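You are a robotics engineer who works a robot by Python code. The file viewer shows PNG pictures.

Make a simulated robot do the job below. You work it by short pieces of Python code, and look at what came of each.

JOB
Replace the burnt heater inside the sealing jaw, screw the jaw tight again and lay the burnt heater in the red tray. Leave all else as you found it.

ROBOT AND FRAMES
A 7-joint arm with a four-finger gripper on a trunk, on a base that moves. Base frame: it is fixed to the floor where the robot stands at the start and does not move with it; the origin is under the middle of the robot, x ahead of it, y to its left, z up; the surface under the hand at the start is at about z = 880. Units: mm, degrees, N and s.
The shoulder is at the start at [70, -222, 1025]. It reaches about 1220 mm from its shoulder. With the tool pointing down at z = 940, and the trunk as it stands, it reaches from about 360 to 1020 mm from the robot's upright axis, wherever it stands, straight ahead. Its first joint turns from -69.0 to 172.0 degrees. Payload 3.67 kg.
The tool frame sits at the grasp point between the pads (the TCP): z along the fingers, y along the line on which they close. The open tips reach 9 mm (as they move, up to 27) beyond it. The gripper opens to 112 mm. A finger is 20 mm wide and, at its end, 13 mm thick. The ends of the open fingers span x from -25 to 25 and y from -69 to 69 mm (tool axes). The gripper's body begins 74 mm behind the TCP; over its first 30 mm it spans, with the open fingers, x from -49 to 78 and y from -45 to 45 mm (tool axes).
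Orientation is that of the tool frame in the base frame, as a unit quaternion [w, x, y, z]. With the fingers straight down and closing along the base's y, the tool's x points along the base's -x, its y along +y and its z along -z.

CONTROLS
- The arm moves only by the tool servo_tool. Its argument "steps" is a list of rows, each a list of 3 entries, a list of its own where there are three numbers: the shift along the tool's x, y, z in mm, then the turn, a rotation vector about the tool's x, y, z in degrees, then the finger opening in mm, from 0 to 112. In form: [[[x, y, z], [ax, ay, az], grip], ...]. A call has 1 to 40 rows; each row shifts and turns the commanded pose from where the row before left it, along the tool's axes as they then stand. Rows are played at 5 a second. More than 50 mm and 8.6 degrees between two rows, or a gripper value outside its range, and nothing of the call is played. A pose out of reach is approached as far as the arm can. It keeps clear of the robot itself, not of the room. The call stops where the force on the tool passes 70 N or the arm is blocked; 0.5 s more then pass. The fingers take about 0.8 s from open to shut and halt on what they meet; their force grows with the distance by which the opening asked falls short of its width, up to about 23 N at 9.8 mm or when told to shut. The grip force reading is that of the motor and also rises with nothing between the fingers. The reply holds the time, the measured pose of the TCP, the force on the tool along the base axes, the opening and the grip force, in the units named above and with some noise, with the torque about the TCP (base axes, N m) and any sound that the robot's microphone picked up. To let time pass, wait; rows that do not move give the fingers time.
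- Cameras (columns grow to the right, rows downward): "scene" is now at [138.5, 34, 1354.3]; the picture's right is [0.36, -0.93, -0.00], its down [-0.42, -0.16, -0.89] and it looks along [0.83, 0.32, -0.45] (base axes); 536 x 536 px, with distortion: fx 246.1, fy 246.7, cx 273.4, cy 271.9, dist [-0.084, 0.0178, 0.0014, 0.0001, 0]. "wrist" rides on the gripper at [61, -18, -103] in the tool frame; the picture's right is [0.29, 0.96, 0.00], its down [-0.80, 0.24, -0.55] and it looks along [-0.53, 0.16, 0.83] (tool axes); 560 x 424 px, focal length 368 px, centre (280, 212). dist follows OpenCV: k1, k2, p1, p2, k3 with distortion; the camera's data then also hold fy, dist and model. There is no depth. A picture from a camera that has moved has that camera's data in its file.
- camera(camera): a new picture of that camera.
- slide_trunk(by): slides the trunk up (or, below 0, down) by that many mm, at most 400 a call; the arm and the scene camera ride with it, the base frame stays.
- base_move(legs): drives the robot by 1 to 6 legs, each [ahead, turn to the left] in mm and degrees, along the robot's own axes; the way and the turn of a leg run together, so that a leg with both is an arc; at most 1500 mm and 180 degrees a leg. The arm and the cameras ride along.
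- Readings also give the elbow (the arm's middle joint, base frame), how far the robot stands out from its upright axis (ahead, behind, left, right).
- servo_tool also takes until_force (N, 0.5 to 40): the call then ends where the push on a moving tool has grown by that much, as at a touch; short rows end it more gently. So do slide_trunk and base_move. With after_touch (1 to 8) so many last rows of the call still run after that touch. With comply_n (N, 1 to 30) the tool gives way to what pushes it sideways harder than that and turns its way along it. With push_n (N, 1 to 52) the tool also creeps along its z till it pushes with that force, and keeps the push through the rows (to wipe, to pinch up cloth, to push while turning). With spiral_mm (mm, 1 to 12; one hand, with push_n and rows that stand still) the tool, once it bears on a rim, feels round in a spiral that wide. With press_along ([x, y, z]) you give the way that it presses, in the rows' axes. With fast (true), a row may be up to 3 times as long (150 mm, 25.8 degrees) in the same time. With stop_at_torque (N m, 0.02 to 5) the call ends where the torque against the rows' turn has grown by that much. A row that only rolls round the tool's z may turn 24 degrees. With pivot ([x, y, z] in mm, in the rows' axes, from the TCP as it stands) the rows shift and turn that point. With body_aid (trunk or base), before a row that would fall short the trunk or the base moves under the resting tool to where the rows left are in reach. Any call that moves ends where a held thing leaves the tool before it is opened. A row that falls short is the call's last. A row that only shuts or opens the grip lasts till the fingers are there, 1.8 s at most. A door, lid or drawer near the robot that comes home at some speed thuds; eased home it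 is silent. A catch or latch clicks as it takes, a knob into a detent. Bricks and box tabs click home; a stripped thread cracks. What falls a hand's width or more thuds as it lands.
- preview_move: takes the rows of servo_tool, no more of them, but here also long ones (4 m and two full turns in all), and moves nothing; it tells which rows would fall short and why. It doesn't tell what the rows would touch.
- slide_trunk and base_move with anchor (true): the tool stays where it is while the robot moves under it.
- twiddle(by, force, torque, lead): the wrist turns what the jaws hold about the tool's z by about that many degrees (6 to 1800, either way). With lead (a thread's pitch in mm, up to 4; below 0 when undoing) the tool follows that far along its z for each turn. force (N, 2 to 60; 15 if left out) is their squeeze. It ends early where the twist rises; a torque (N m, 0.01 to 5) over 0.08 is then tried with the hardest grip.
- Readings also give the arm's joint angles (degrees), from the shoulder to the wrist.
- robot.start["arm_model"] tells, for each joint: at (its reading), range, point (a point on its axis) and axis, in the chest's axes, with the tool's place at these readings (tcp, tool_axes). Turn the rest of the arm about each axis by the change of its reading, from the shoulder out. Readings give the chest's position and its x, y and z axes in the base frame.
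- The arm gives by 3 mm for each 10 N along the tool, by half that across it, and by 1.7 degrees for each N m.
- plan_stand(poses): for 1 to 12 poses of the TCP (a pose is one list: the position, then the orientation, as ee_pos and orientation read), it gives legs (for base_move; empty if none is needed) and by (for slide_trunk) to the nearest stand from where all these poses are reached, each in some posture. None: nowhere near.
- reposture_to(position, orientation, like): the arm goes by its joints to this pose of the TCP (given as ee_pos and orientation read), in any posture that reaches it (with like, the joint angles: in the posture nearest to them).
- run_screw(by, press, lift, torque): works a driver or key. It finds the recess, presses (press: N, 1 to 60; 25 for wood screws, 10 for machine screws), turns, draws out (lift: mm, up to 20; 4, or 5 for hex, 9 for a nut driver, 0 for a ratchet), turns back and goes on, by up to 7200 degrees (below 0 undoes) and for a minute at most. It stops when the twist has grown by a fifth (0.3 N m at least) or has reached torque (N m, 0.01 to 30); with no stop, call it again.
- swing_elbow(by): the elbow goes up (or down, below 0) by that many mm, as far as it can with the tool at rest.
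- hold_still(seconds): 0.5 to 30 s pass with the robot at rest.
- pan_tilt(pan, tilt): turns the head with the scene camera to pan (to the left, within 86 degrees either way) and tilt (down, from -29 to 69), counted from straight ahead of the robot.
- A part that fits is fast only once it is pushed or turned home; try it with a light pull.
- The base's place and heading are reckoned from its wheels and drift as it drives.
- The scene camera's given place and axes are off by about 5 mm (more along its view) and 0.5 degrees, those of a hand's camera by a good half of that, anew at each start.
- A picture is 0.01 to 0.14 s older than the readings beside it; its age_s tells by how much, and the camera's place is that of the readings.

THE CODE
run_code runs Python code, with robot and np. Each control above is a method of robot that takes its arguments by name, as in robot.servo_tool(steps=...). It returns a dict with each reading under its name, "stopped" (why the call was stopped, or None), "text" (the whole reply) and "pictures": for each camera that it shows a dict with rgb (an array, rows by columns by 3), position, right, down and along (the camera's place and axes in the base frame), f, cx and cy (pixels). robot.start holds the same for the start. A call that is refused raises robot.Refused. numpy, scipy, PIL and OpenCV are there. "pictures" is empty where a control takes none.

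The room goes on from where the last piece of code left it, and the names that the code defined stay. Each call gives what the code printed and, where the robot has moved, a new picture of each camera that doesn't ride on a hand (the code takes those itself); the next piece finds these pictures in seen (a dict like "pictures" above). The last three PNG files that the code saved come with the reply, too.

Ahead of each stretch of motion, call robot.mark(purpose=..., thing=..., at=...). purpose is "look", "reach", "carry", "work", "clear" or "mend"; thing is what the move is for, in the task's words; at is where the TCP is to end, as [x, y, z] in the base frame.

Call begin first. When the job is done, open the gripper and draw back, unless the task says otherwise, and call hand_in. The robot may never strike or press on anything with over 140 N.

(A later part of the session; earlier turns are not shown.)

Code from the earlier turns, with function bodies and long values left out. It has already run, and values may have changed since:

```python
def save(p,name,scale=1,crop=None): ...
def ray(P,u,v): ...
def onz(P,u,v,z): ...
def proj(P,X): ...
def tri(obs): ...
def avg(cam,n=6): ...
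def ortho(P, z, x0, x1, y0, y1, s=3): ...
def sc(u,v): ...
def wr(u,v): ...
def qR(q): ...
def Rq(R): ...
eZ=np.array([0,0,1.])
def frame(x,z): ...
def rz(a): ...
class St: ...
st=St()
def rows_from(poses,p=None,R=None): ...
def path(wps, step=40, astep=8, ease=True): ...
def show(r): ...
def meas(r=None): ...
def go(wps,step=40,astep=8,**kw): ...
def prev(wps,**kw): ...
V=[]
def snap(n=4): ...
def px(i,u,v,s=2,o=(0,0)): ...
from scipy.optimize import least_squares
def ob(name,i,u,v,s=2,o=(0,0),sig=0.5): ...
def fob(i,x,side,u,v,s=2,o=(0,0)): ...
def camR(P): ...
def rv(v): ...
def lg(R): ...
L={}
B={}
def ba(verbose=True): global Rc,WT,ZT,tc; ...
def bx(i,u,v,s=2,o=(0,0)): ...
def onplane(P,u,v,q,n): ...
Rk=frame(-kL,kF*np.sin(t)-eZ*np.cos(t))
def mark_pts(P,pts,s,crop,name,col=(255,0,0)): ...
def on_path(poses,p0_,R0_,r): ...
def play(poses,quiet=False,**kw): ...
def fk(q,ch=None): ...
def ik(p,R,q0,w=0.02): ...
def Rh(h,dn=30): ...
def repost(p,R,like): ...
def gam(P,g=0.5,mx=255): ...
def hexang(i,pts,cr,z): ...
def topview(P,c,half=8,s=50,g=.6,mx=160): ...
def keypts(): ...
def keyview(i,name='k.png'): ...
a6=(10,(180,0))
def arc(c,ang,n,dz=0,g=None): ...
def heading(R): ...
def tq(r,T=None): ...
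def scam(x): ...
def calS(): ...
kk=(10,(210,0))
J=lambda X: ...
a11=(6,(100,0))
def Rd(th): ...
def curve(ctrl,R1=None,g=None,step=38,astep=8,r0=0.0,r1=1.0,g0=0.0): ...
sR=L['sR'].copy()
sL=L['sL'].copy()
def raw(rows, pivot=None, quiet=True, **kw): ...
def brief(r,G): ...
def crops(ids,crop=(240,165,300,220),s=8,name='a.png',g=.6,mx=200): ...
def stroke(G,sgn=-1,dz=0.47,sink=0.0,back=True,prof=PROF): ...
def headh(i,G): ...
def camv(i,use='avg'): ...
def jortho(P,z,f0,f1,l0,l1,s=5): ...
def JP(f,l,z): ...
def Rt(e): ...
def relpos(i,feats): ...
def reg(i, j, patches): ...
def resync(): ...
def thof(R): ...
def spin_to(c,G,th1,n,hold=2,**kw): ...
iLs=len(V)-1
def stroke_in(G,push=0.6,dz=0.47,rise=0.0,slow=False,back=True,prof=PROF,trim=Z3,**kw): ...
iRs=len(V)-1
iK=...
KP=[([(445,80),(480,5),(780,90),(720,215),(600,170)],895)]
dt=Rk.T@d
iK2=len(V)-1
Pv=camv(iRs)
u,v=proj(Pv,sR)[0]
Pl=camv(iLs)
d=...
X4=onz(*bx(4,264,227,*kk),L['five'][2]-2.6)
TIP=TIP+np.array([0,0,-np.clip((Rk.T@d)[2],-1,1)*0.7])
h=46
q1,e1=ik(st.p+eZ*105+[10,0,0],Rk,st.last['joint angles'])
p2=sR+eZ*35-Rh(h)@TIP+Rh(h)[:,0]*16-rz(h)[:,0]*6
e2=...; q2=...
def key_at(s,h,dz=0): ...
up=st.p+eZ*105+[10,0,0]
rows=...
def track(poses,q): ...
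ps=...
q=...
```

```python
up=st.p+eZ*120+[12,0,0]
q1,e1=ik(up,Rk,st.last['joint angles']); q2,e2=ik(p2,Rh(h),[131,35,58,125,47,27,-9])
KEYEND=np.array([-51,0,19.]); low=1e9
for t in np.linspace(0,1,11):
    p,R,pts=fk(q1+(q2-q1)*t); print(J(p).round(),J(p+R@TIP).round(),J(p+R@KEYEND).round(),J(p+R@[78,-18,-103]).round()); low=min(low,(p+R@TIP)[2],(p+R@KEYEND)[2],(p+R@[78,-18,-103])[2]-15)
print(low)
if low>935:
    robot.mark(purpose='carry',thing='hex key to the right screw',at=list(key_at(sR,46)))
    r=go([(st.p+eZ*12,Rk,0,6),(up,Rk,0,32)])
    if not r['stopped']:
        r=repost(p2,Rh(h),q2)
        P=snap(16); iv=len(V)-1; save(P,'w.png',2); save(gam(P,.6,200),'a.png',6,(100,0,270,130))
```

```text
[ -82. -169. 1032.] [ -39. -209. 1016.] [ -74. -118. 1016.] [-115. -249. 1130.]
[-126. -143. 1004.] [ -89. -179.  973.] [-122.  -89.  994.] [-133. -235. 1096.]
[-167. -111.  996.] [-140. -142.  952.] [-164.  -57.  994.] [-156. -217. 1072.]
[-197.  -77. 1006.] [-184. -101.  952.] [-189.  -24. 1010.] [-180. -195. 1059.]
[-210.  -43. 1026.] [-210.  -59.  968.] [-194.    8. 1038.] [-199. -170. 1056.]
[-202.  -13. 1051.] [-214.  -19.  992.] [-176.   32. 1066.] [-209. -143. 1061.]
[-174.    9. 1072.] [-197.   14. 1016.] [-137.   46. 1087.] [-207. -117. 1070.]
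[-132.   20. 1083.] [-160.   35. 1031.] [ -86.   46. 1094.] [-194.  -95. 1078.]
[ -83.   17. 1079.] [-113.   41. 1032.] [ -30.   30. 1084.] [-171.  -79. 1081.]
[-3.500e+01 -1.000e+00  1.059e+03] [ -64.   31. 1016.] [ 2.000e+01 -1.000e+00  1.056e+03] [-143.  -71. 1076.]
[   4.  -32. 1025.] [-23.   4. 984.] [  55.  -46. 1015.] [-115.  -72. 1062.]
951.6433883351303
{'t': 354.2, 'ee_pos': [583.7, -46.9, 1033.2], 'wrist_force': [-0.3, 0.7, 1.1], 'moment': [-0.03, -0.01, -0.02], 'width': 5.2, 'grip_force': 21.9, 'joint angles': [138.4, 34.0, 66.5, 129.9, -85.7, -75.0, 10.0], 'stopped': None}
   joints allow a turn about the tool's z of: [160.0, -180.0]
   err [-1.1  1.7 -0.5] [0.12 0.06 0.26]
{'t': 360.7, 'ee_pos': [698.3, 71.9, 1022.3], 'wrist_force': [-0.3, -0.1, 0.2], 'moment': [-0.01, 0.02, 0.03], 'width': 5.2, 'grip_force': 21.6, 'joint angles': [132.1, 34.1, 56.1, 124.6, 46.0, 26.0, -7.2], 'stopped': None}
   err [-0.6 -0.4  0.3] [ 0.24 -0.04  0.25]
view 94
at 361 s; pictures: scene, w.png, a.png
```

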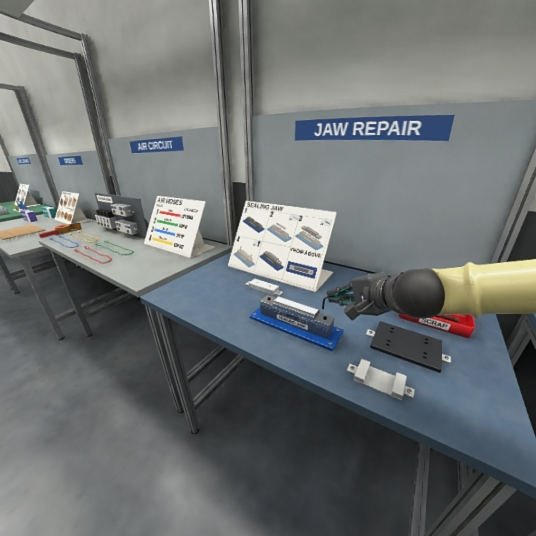

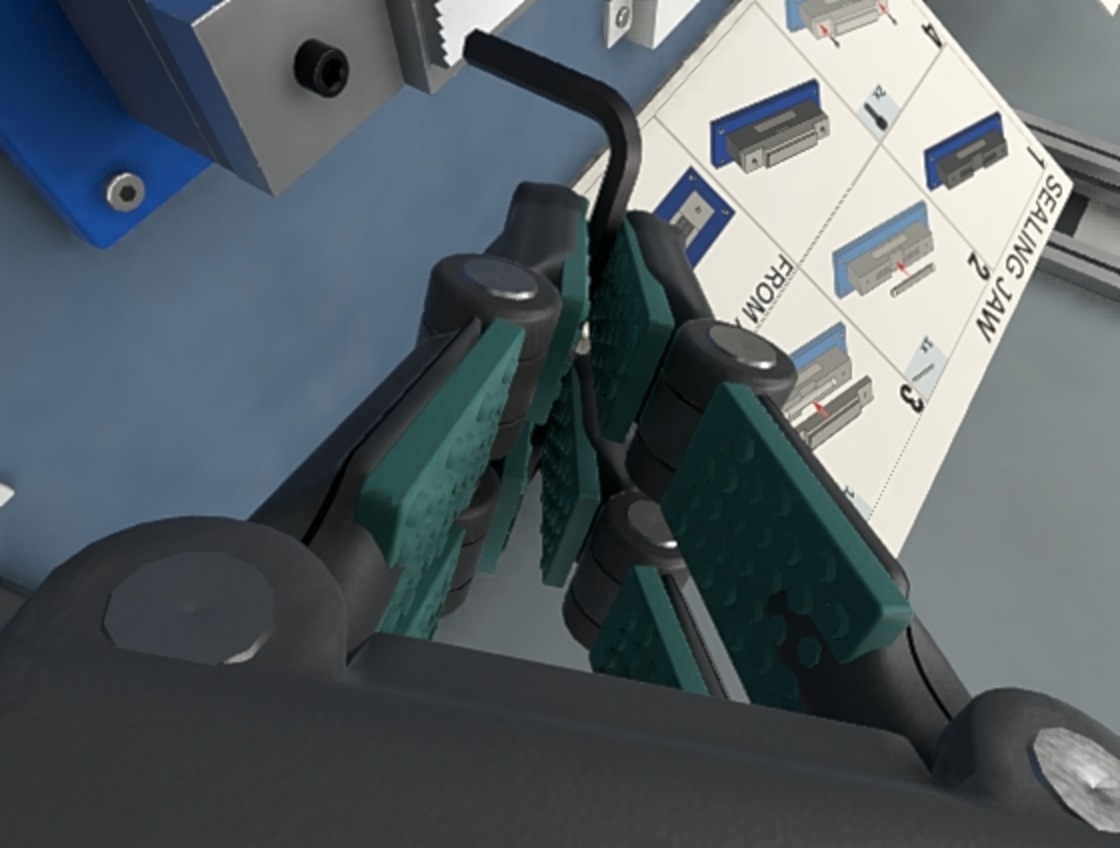

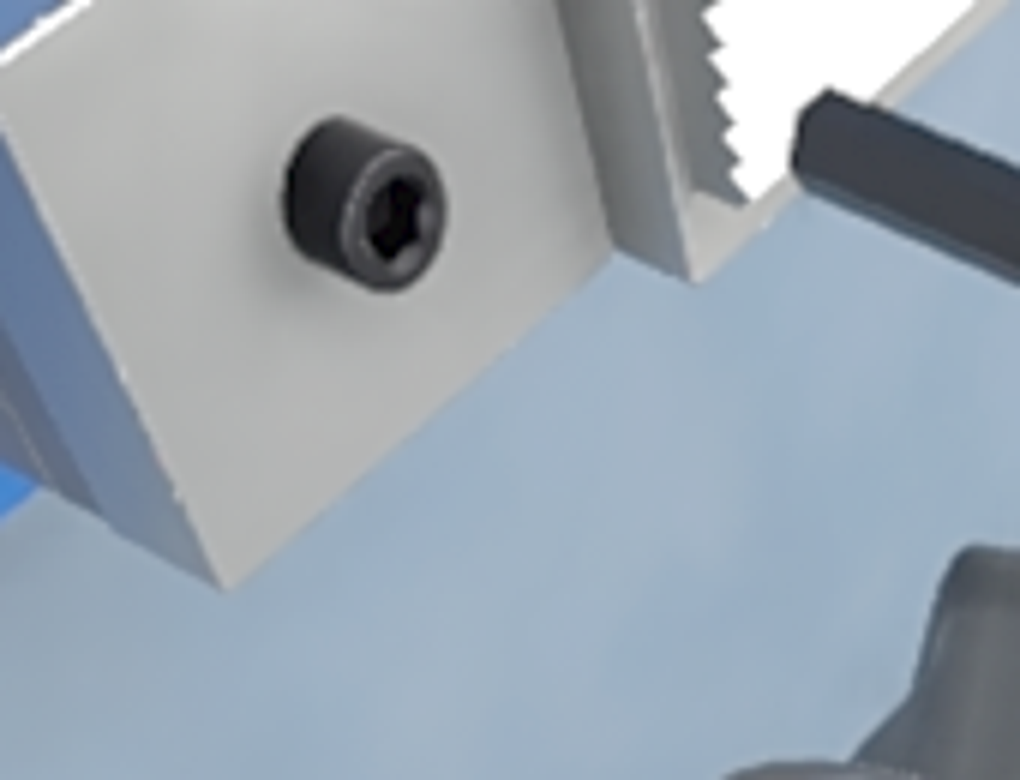

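```python
B[iv]=camv(iv); X=onz(*bx(iv,392,217,*a11),sR[2]); print(X,sR)
x=hexang(iv,[(399,177),(419,197),(417,238),(390,261),(366,240),(370,197)],a11,sR[2])
h=46+((x[2]-90-46+30)%60-30)*0.6; print(h)
r=go([(key_at(sR,h,12),Rh(h),0,12),(key_at(sR,h,3.5),Rh(h),0,4)])
P=snap(12); iv2=len(V)-1; save(gam(P,.6,200),'a.png',10,(180,0,290,100)); save(P,'w.png',2)
```

```text
[694.9375598  104.5979413  945.21963986] [695.75842368 105.30704896 945.21963986]
centre [695.12 104.66] corner angle 18.3 r 2.65 rms 0.07
47.35381190965022
{'t': 362.2, 'ee_pos': [714.7, 66.0, 990.8], 'wrist_force': [-0.3, -0.9, -0.4], 'moment': [0.02, 0.0, 0.0], 'width': 5.2, 'grip_force': 21.7, 'joint angles': [127.9, 34.9, 56.0, 123.2, 41.9, 25.1, -7.6], 'stopped': None}
   joints allow a turn about the tool's z of: [240.0, -270.0]
   err [-0.8  0.   0.3] [ 0.21 -0.08 -0.29]
view 95
at 362 s; pictures: scene, a.png, w.png
```

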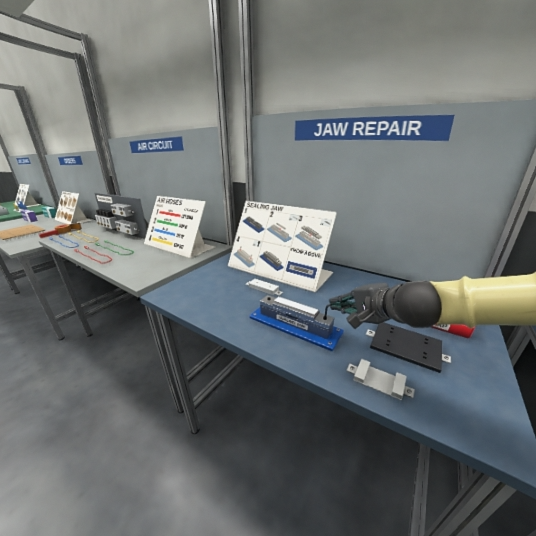

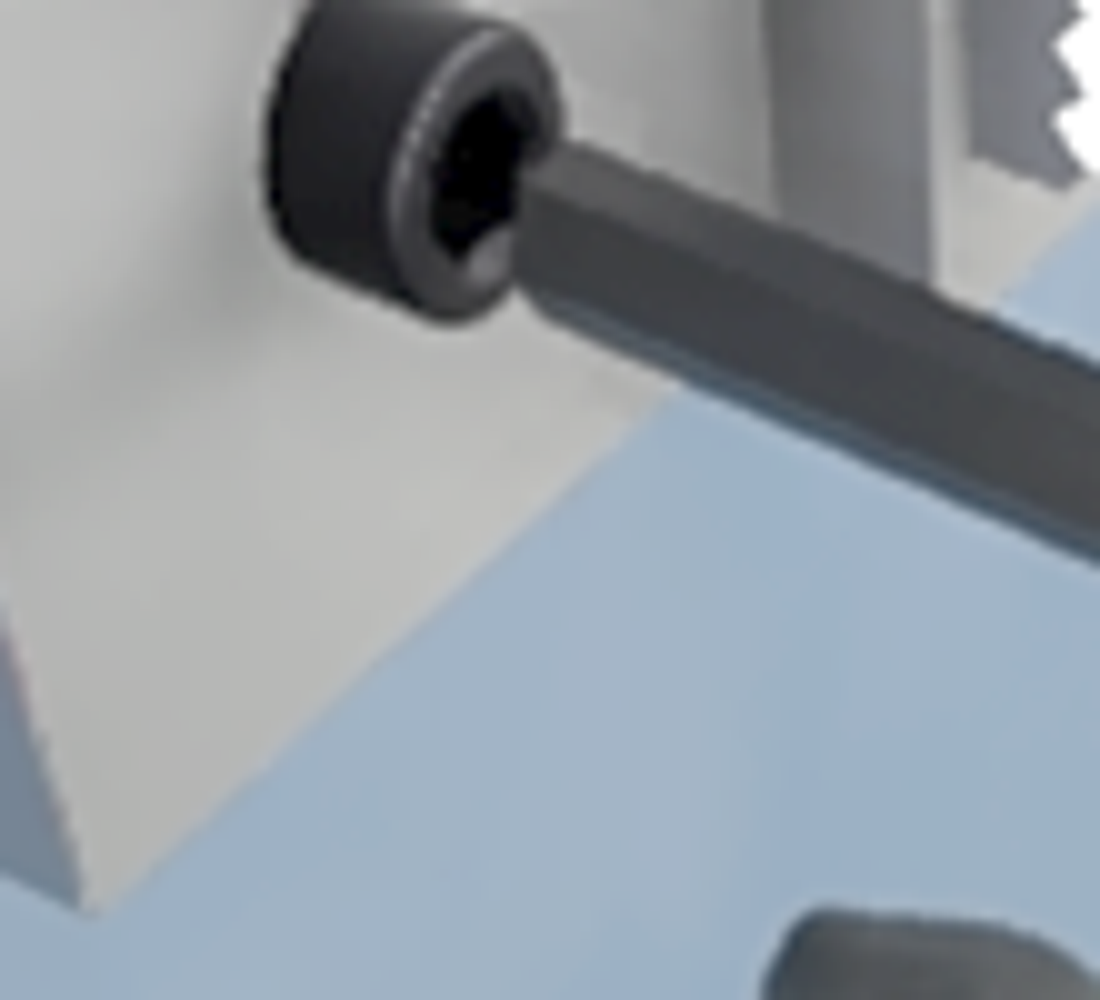

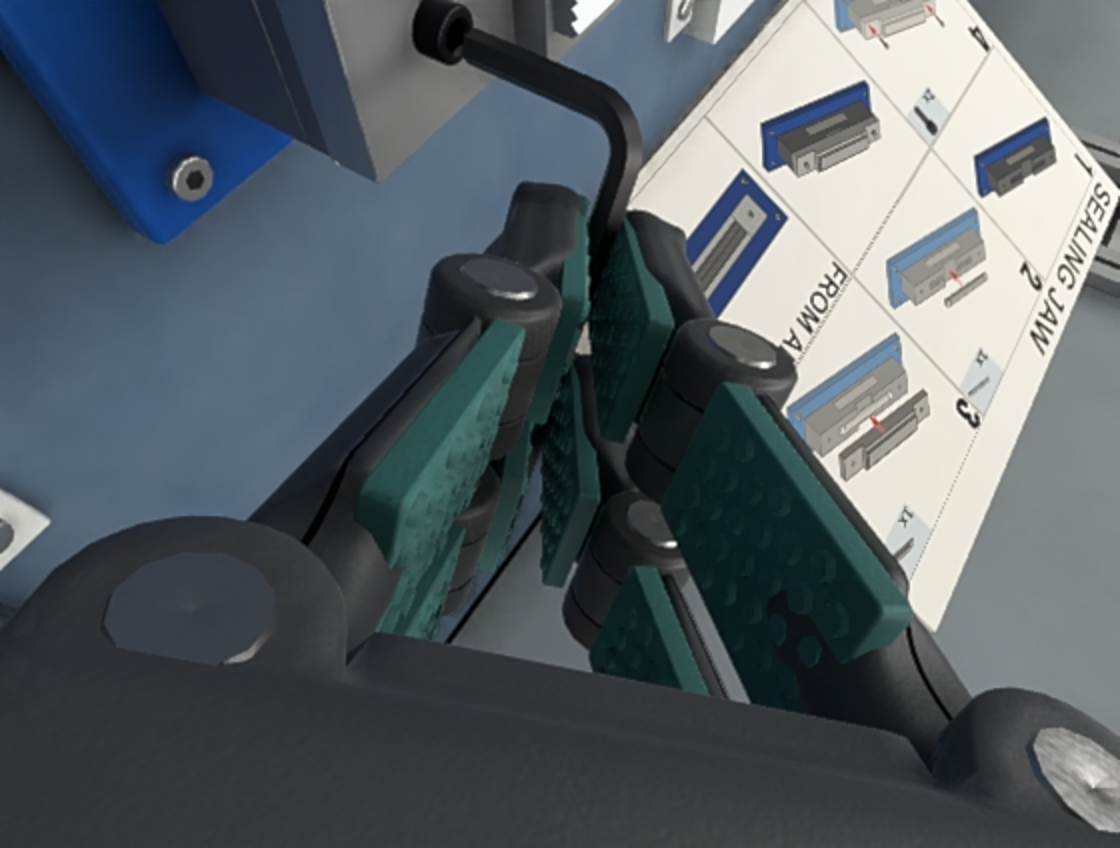

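```python
def pnp(i,feats):
    c=camv(i)
    def mk(x):
        p=c['p']+x[:3]; R=rv(x[3:])@c['R']; C=R@Rc
        return dict(rgb=c['rgb'],position=p+R@tc,right=C[:,0],down=C[:,1],along=C[:,2],f=368.1,cx=279.5,cy=211.5,p=p,R=R)
    s=least_squares(lambda x:np.concatenate([x[:3]/.5,x[3:]/.1]+[(proj(mk(x),X)[0]-np.array(uv[1:]))/sg for X,uv,sg in feats]),np.zeros(6)); print('pnp',s.x.round(2),round(s.cost,1)); B[i]=mk(s.x); return B[i]
c=pnp(iv2,[(sR,px(iv2,474,171,*a6),.25),(L['pb_f'],px(iv2,195,180),.5),(L['capRf'],px(iv2,92,918,*a6),1.2),(L['stepRf_t'],px(iv2,547,63),3),(L['btab_f'],px(iv2,51,522),.8),(L['rack_Rf'],px(iv2,714,44),.8),(L['racktab_f'],px(iv2,668,42),.8)])
d=sR-(c['p']+c['R']@TIP); print(rz(h).T@d)
if np.linalg.norm(d[:2])<1.6:
    robot.mark(purpose='work',thing='right screw: set the key in and tighten',at=list(st.p+[d[0],d[1],-7]))
    base=st.p+[d[0],d[1],0]; z0=st.p[2]+d[2]
    r=go([(base-eZ*2,None,0,2),(base+eZ*(d[2]-4.2),None,0,1)],until_force=6)
    print('depth',z0-st.p[2]); tq(r)
    P=snap(8); save(gam(P,.6,200),'a.png',10,(180,0,290,100))
```

```text
pnp [ 0.6   0.68 -0.39  0.03  0.    0.07] 7.0
[-0.61492687  0.62421208 -3.55100355]
{'t': 364.5, 'ee_pos': [713.6, 66.8, 986.9], 'wrist_force': [-0.2, -0.6, 2.1], 'moment': [0.1, 0.05, 0.01], 'width': 5.2, 'grip_force': 21.9, 'joint angles': [127.3, 35.2, 56.2, 123.4, 41.1, 24.9, -7.4], 'stopped': "stopped in row 8: the force on the tool changed by as much as was asked; the commanded pose now lies on the row's line, as far along as the tool got"}
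   joints allow a turn about the tool's z of: [240.0, -270.0] | stopped in row 8: the force on the tool changed by as much as was asked; the commanded pose now lies on the row's line, as far along as the tool got
   err [-1.   0.8  4.2] [ 0.55 -0.02  0.11]
depth 0.030522424023956773
  heading meas 47.5 cmd 47.4 F(h) [-0.6 -0.3  2.1] M about tip [ 0.03 -0.03 -0.01]
view 96
at 364 s; pictures: scene, a.png
```

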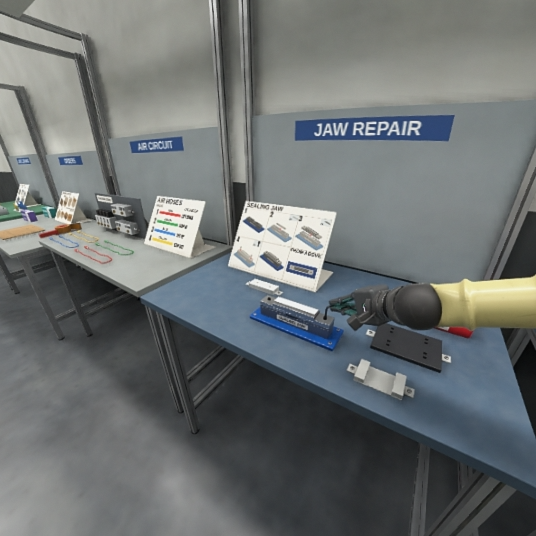

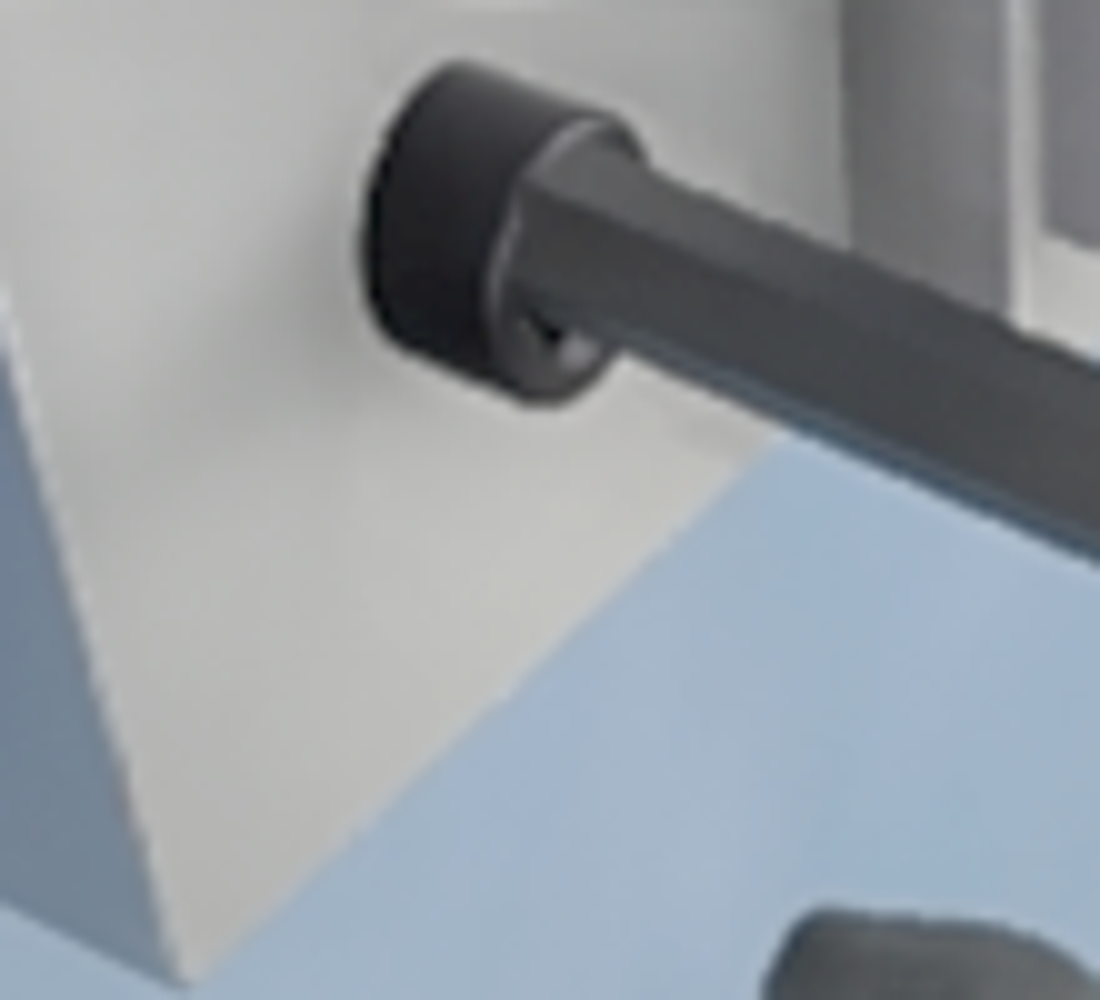

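```python
i=len(V)-1; c=camv(i)
d=onz(c,*px(i,565,258,*a6)[1:],sR[2])-onz(c,*px(i,564,230,*a6)[1:],sR[2]); print(rz(h).T@d)
q=st.p.copy(); d=d*0.9
r=play([(q+eZ*.8+d*.3,st.R,0),(q+eZ*.8+d,st.R,0),(q+eZ*.3+d,st.R,0)]+[(q+d-eZ*k,st.R,0) for k in(.7,1.7,2.7,3.5,4.2)],until_force=6)
print('depth',z0-st.p[2]); tq(r)
P=snap(8); save(gam(P,.6,200),'a.png',10,(180,0,290,100))
```

```text
[ 0.39887876 -0.87287318  0.        ]
{'t': 366.4, 'ee_pos': [714.4, 64.9, 986.4], 'wrist_force': [0.9, 0.3, 2.6], 'moment': [0.08, 0.08, -0.04], 'width': 5.2, 'grip_force': 21.9, 'joint angles': [127.3, 35.2, 56.2, 123.4, 41.0, 25.0, -7.3], 'stopped': "stopped in row 7: the force on the tool changed by as much as was asked; the commanded pose now lies on the row's line, as far along as the tool got"}
   joints allow a turn about the tool's z of: [240.0, -270.0] | stopped in row 7: the force on the tool changed by as much as was asked; the commanded pose now lies on the row's line, as far along as the tool got
   err [-1.  -0.8  3.7] [ 0.46 -0.13 -0.14]
depth 0.030522424023956773
  heading meas 47.2 cmd 47.4 F(h) [ 0.8 -0.5  2.6] M about tip [0.02 0.07 0.  ]
view 97
at 366 s; pictures: scene, a.png
```

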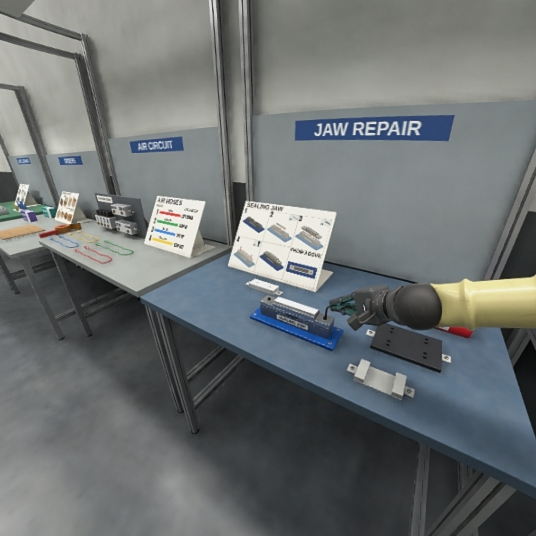

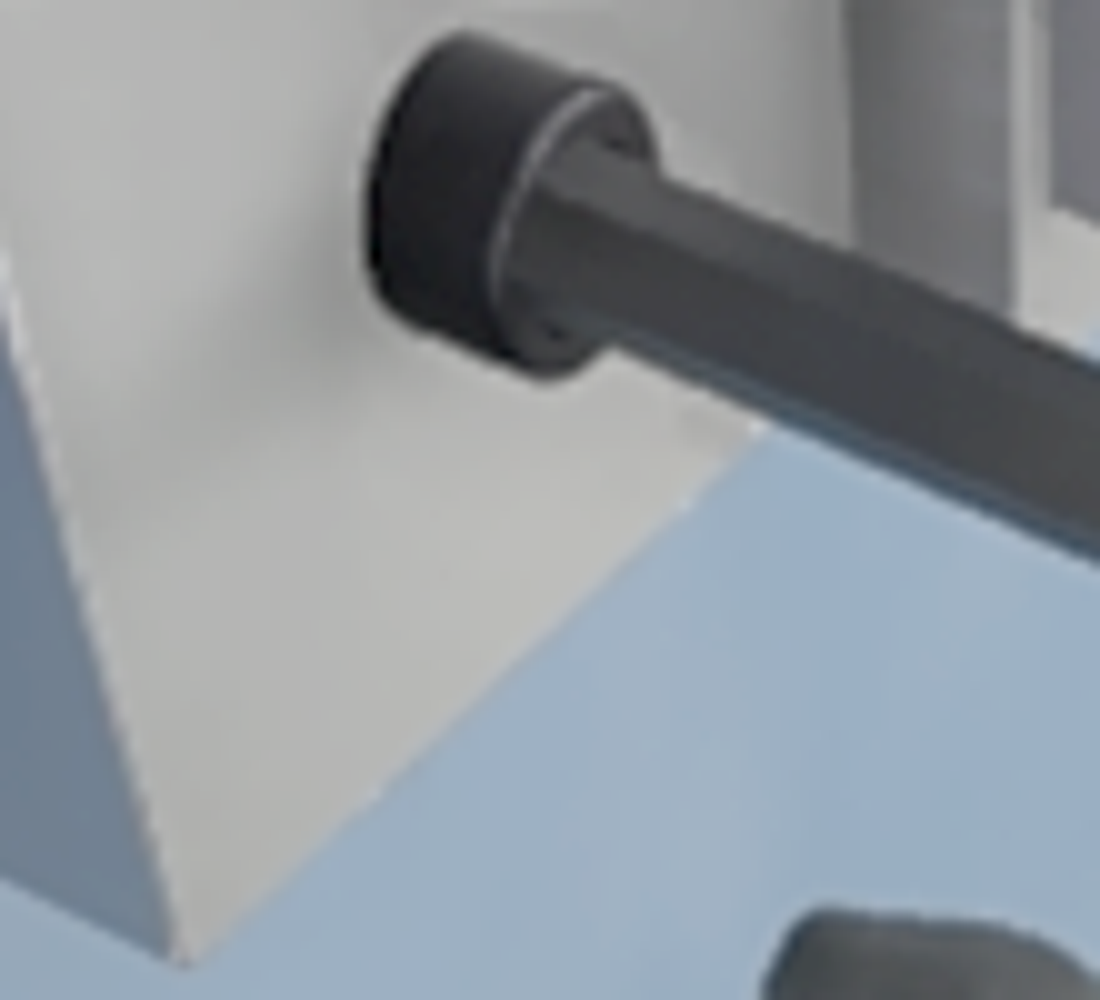

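```python
q=st.p.copy(); d=rz(h)@[0.95,-0.1,0]
r=play([(q+eZ*.4+d*.5,st.R,0),(q+eZ*.2+d,st.R,0)]+[(q+d-eZ*k,st.R,0) for k in(.7,1.7,2.7,3.5,4.2)],until_force=6)
print('depth',z0-st.p[2]); tq(r)
P=snap(8); save(gam(P,.6,200),'a.png',10,(180,0,290,100))
```

```text
{'t': 368.1, 'ee_pos': [715.9, 66.7, 982.9], 'wrist_force': [-0.3, 1.6, 4.0], 'moment': [0.22, 0.04, -0.03], 'width': 5.2, 'grip_force': 21.2, 'joint angles': [126.7, 35.1, 56.4, 123.3, 40.4, 25.3, -7.1], 'stopped': None}
   joints allow a turn about the tool's z of: [240.0, -260.0]
   err [0.6 0.1 0.2] [ 0.46 -0.13 -0.14]
depth 4.230522424024002
  heading meas 47.2 cmd 47.4 F(h) [1.  1.3 4. ] M about tip [-0.04 -0.03 -0.01]
view 98
at 368 s; pictures: scene, a.png
```

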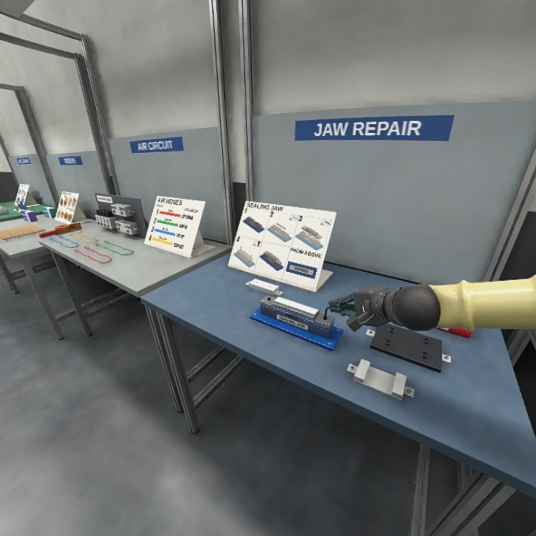

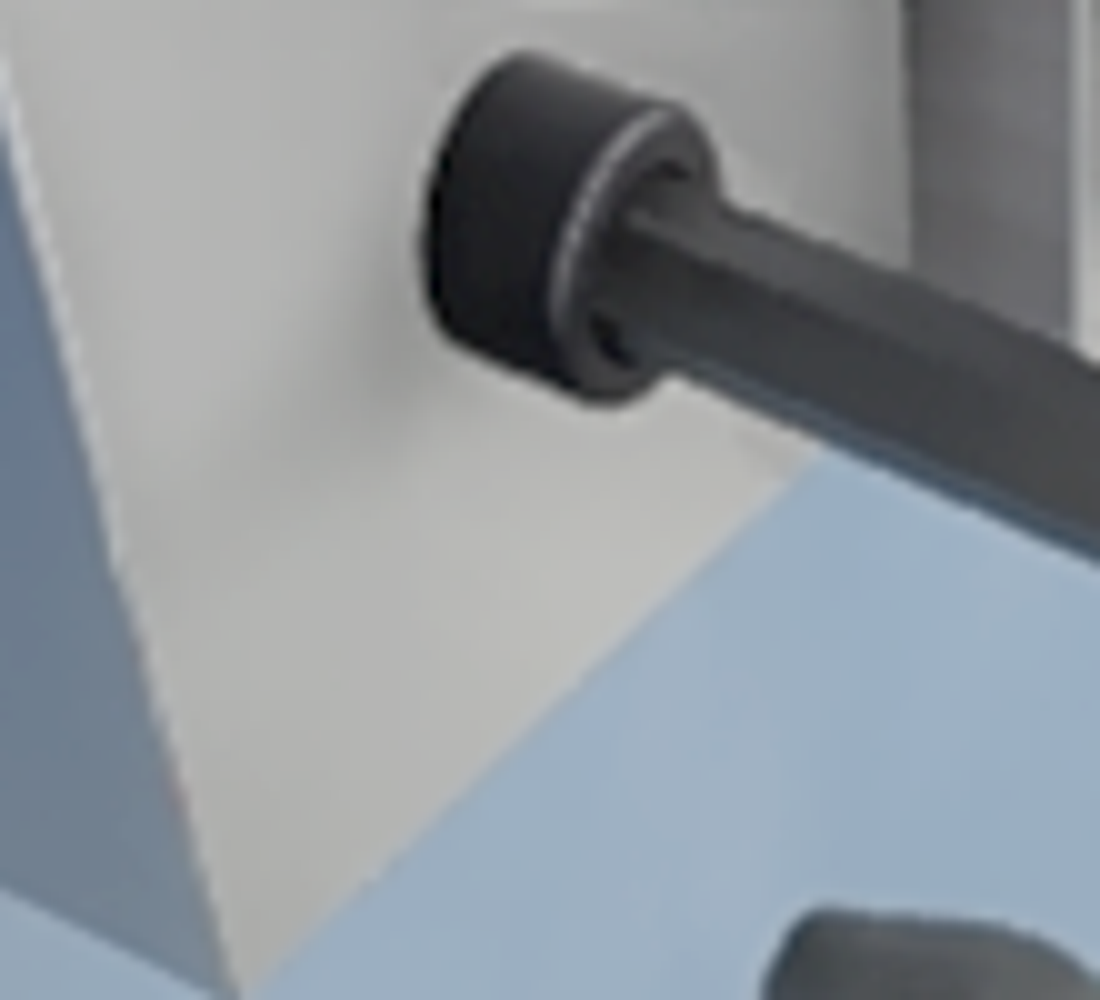

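```python
cR=st.p+st.R@TIP+rz(h)@[0.5,0.1,0]
def tighten(c,steps,lim):
    for a in steps:
        n=max(1,int(round(a/2))); r=play(arc(c,-a,n),quiet=True); M=tq(r)
        ex=[l for l in r['text'].split('\n') if any(w in l for w in('sound','crack','click','heard'))]
        if ex: print(ex)
        if r['stopped'] or M[2]>lim or ex: break
    return r
r=tighten(cR,[6,3,3,3,3,3],0.33); show(r)
P=snap(6); _=keyview(len(V)-1)
```

```text
heading meas 41.9 cmd 41.4 F(h) [2.6 1.1 2.1] M about tip [-0.11  0.04  0.27]
  heading meas 38.8 cmd 38.4 F(h) [1.7 0.5 2.8] M about tip [-0.11  0.07  0.34]
{'t': 369.6, 'ee_pos': [710.9, 62.8, 983.4], 'wrist_force': [1.0, 1.5, 2.8], 'moment': [0.05, -0.02, 0.28], 'width': 5.2, 'grip_force': 21.2, 'joint angles': [126.1, 34.1, 58.7, 125.8, 39.5, 36.6, -0.7], 'stopped': None}
   joints allow a turn about the tool's z of: [240.0, -230.0]
view 99
at 370 s; pictures: scene, k.png
```

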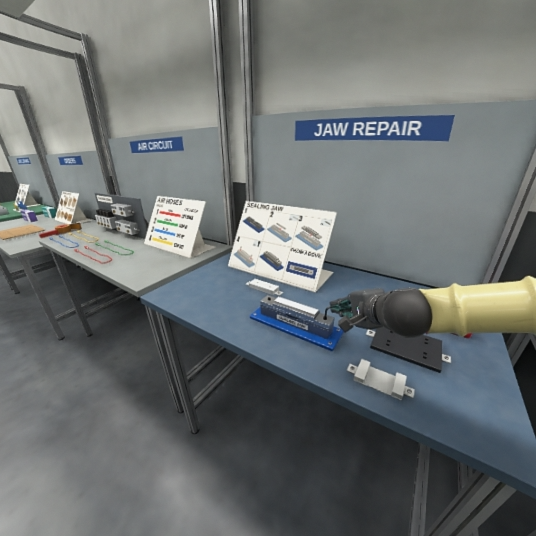

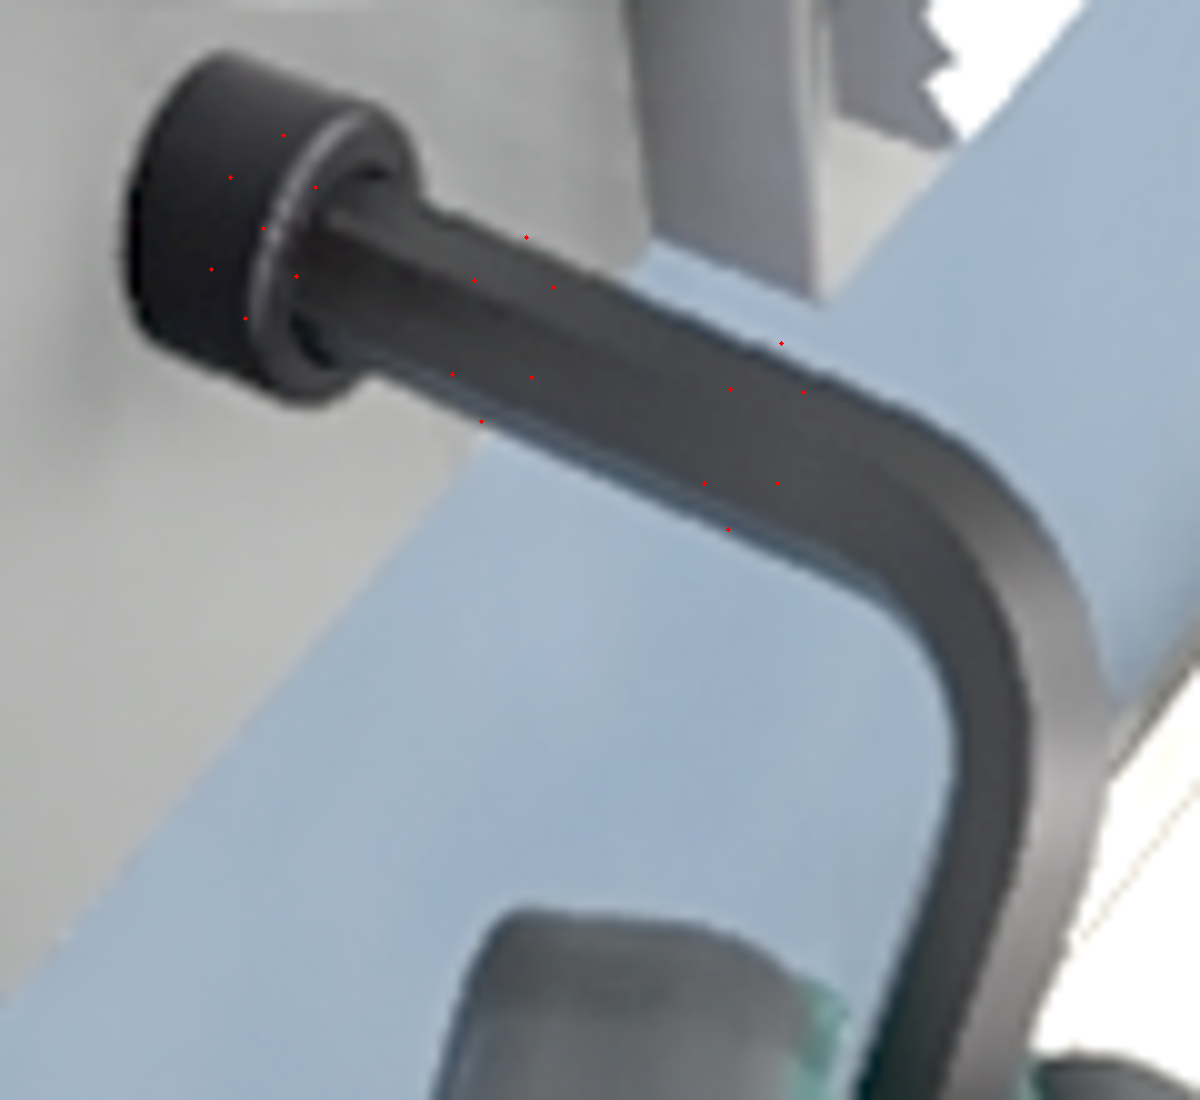

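```python
r=tighten(cR,[3,2,2,2,2],0.47); show(r)
P=snap(6); _=keyview(len(V)-1)
```

```text
heading meas 35.7 cmd 35.4 F(h) [2.5 1.5 5.2] M about tip [-0.25  0.09  0.34]
  heading meas 33.7 cmd 33.4 F(h) [ 1.  -2.1  4.9] M about tip [-0.14  0.01  0.34]
  heading meas 31.6 cmd 31.4 F(h) [ 2.1 -1.   4.3] M about tip [-0.14  0.06  0.36]
  heading meas 29.6 cmd 29.4 F(h) [ 2.5 -0.7  3.7] M about tip [-0.17  0.05  0.36]
  heading meas 28.2 cmd 27.4 F(h) [ 2.2 -3.5  3. ] M about tip [-0.11  0.03  0.36]
{'t': 372.7, 'ee_pos': [702.4, 62.5, 984.2], 'wrist_force': [3.6, -2.0, 3.0], 'moment': [-0.06, -0.16, 0.21], 'width': 5.6, 'grip_force': 21.5, 'joint angles': [126.1, 31.2, 60.4, 127.9, 39.6, 49.8, 7.7], 'stopped': None}
   joints allow a turn about the tool's z of: [230.0, -200.0]
view 100
at 373 s; pictures: scene, k.png
```

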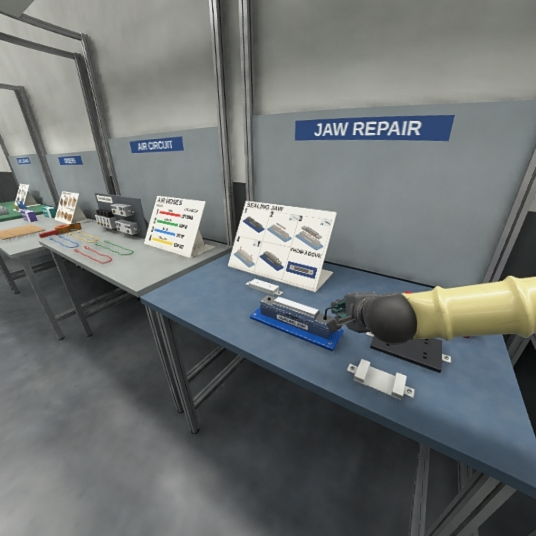

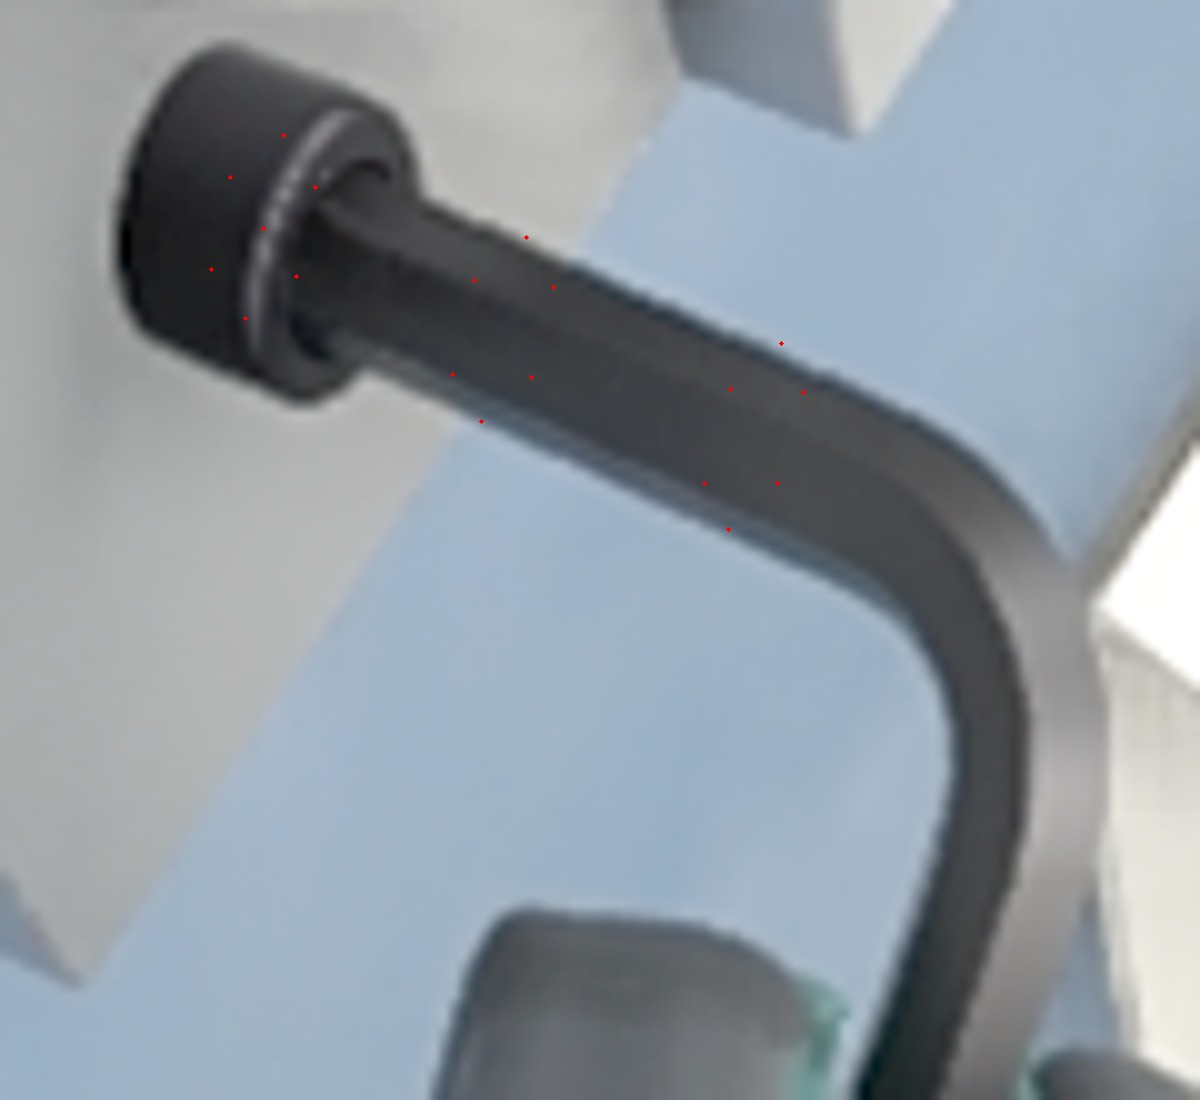

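```python
V[100]['rgb']=avg('wrist',16)['rgb']
crops([98,99,100],crop=(215,0,330,140),s=4,name='a.png',mx=140)
crops([98,99,100],crop=(235,90,335,300),s=4,name='b.png',mx=160)
s=avg('scene',8); save(s,'s.png',10,(305,275,385,340))
```

```text
at 373 s; pictures: a.png, b.png, s.png
```

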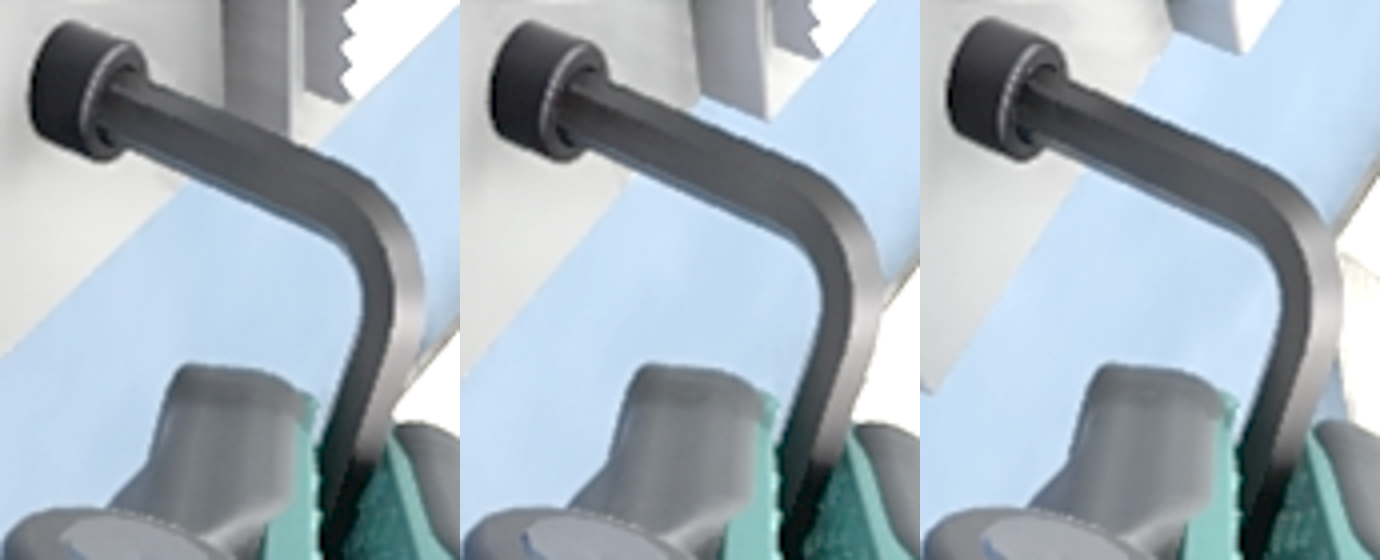

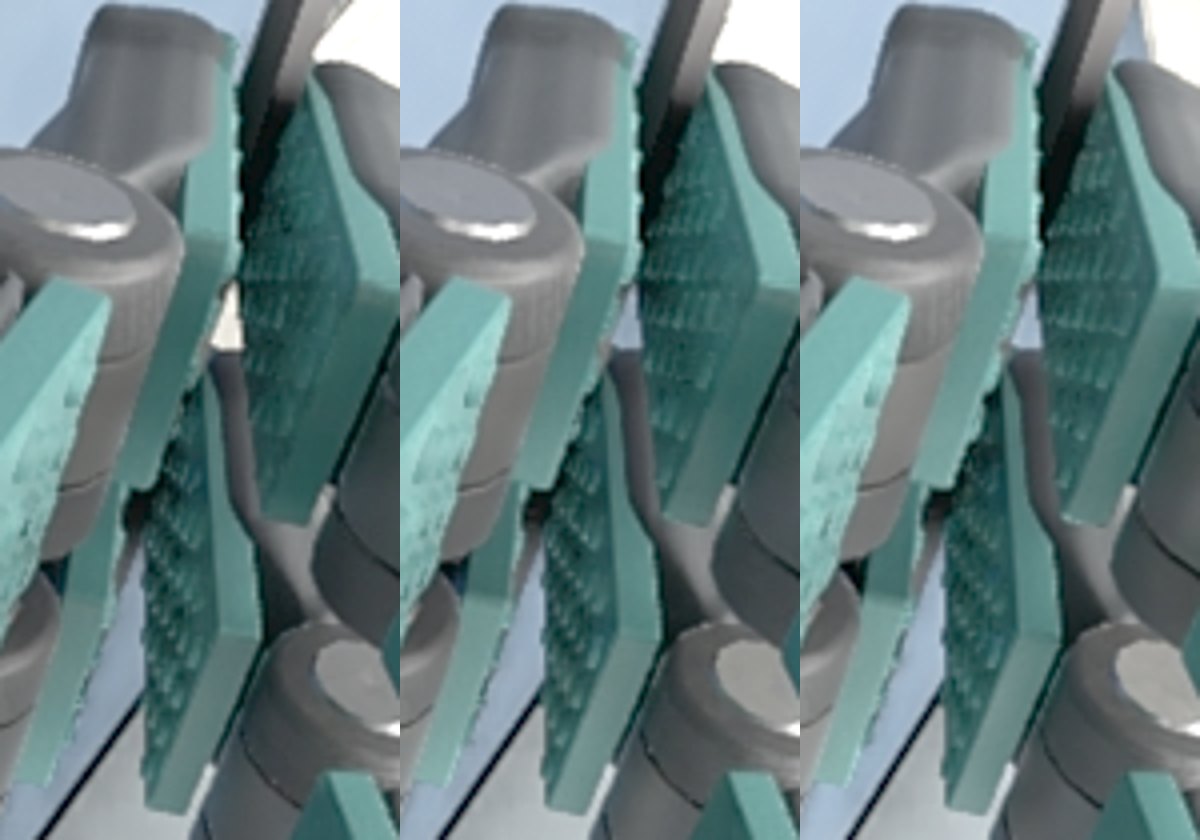

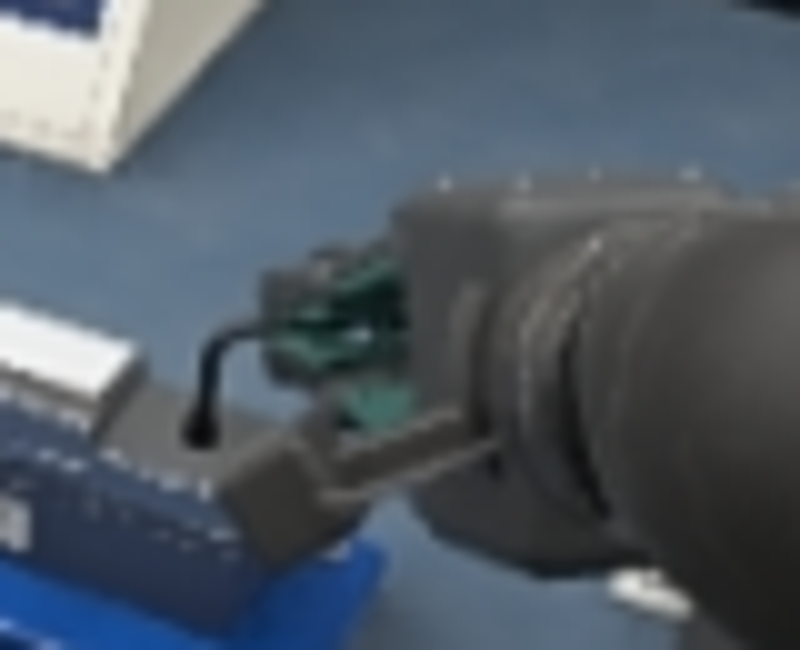

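```python
robot.mark(purpose='carry',thing='hex key to the left screw',at=list(key_at(sL,34)))
ps=arc(cR,2.5,2); p_,R_,_=ps[-1]; xx=R_[:,0]
ps+=[(p_+eZ*2-xx*.3,R_,0),(p_+eZ*6-xx*.3,R_,0),(p_+eZ*15+xx*2,R_,0),(p_+eZ*27+xx*7,R_,0),(p_+eZ*37+xx*13,R_,0)]
r=play(ps)
P=snap(12); i=len(V)-1; save(gam(P,.6,200),'a.png',6,(100,0,270,130)); _=keyview(i); save(P,'w.png',2)
```

```text
{'t': 374.5, 'ee_pos': [697.0, 74.9, 1020.1], 'wrist_force': [-0.5, 0.0, 0.0], 'moment': [-0.01, 0.02, -0.02], 'width': 5.3, 'grip_force': 21.7, 'joint angles': [129.2, 30.9, 61.9, 126.9, 45.4, 47.3, 4.2], 'stopped': None}
   joints allow a turn about the tool's z of: [230.0, -230.0]
   err [1.  1.1 0.4] [-0.19  0.18  0.05]
view 101
at 374 s; pictures: scene, a.png, k.png, w.png
```

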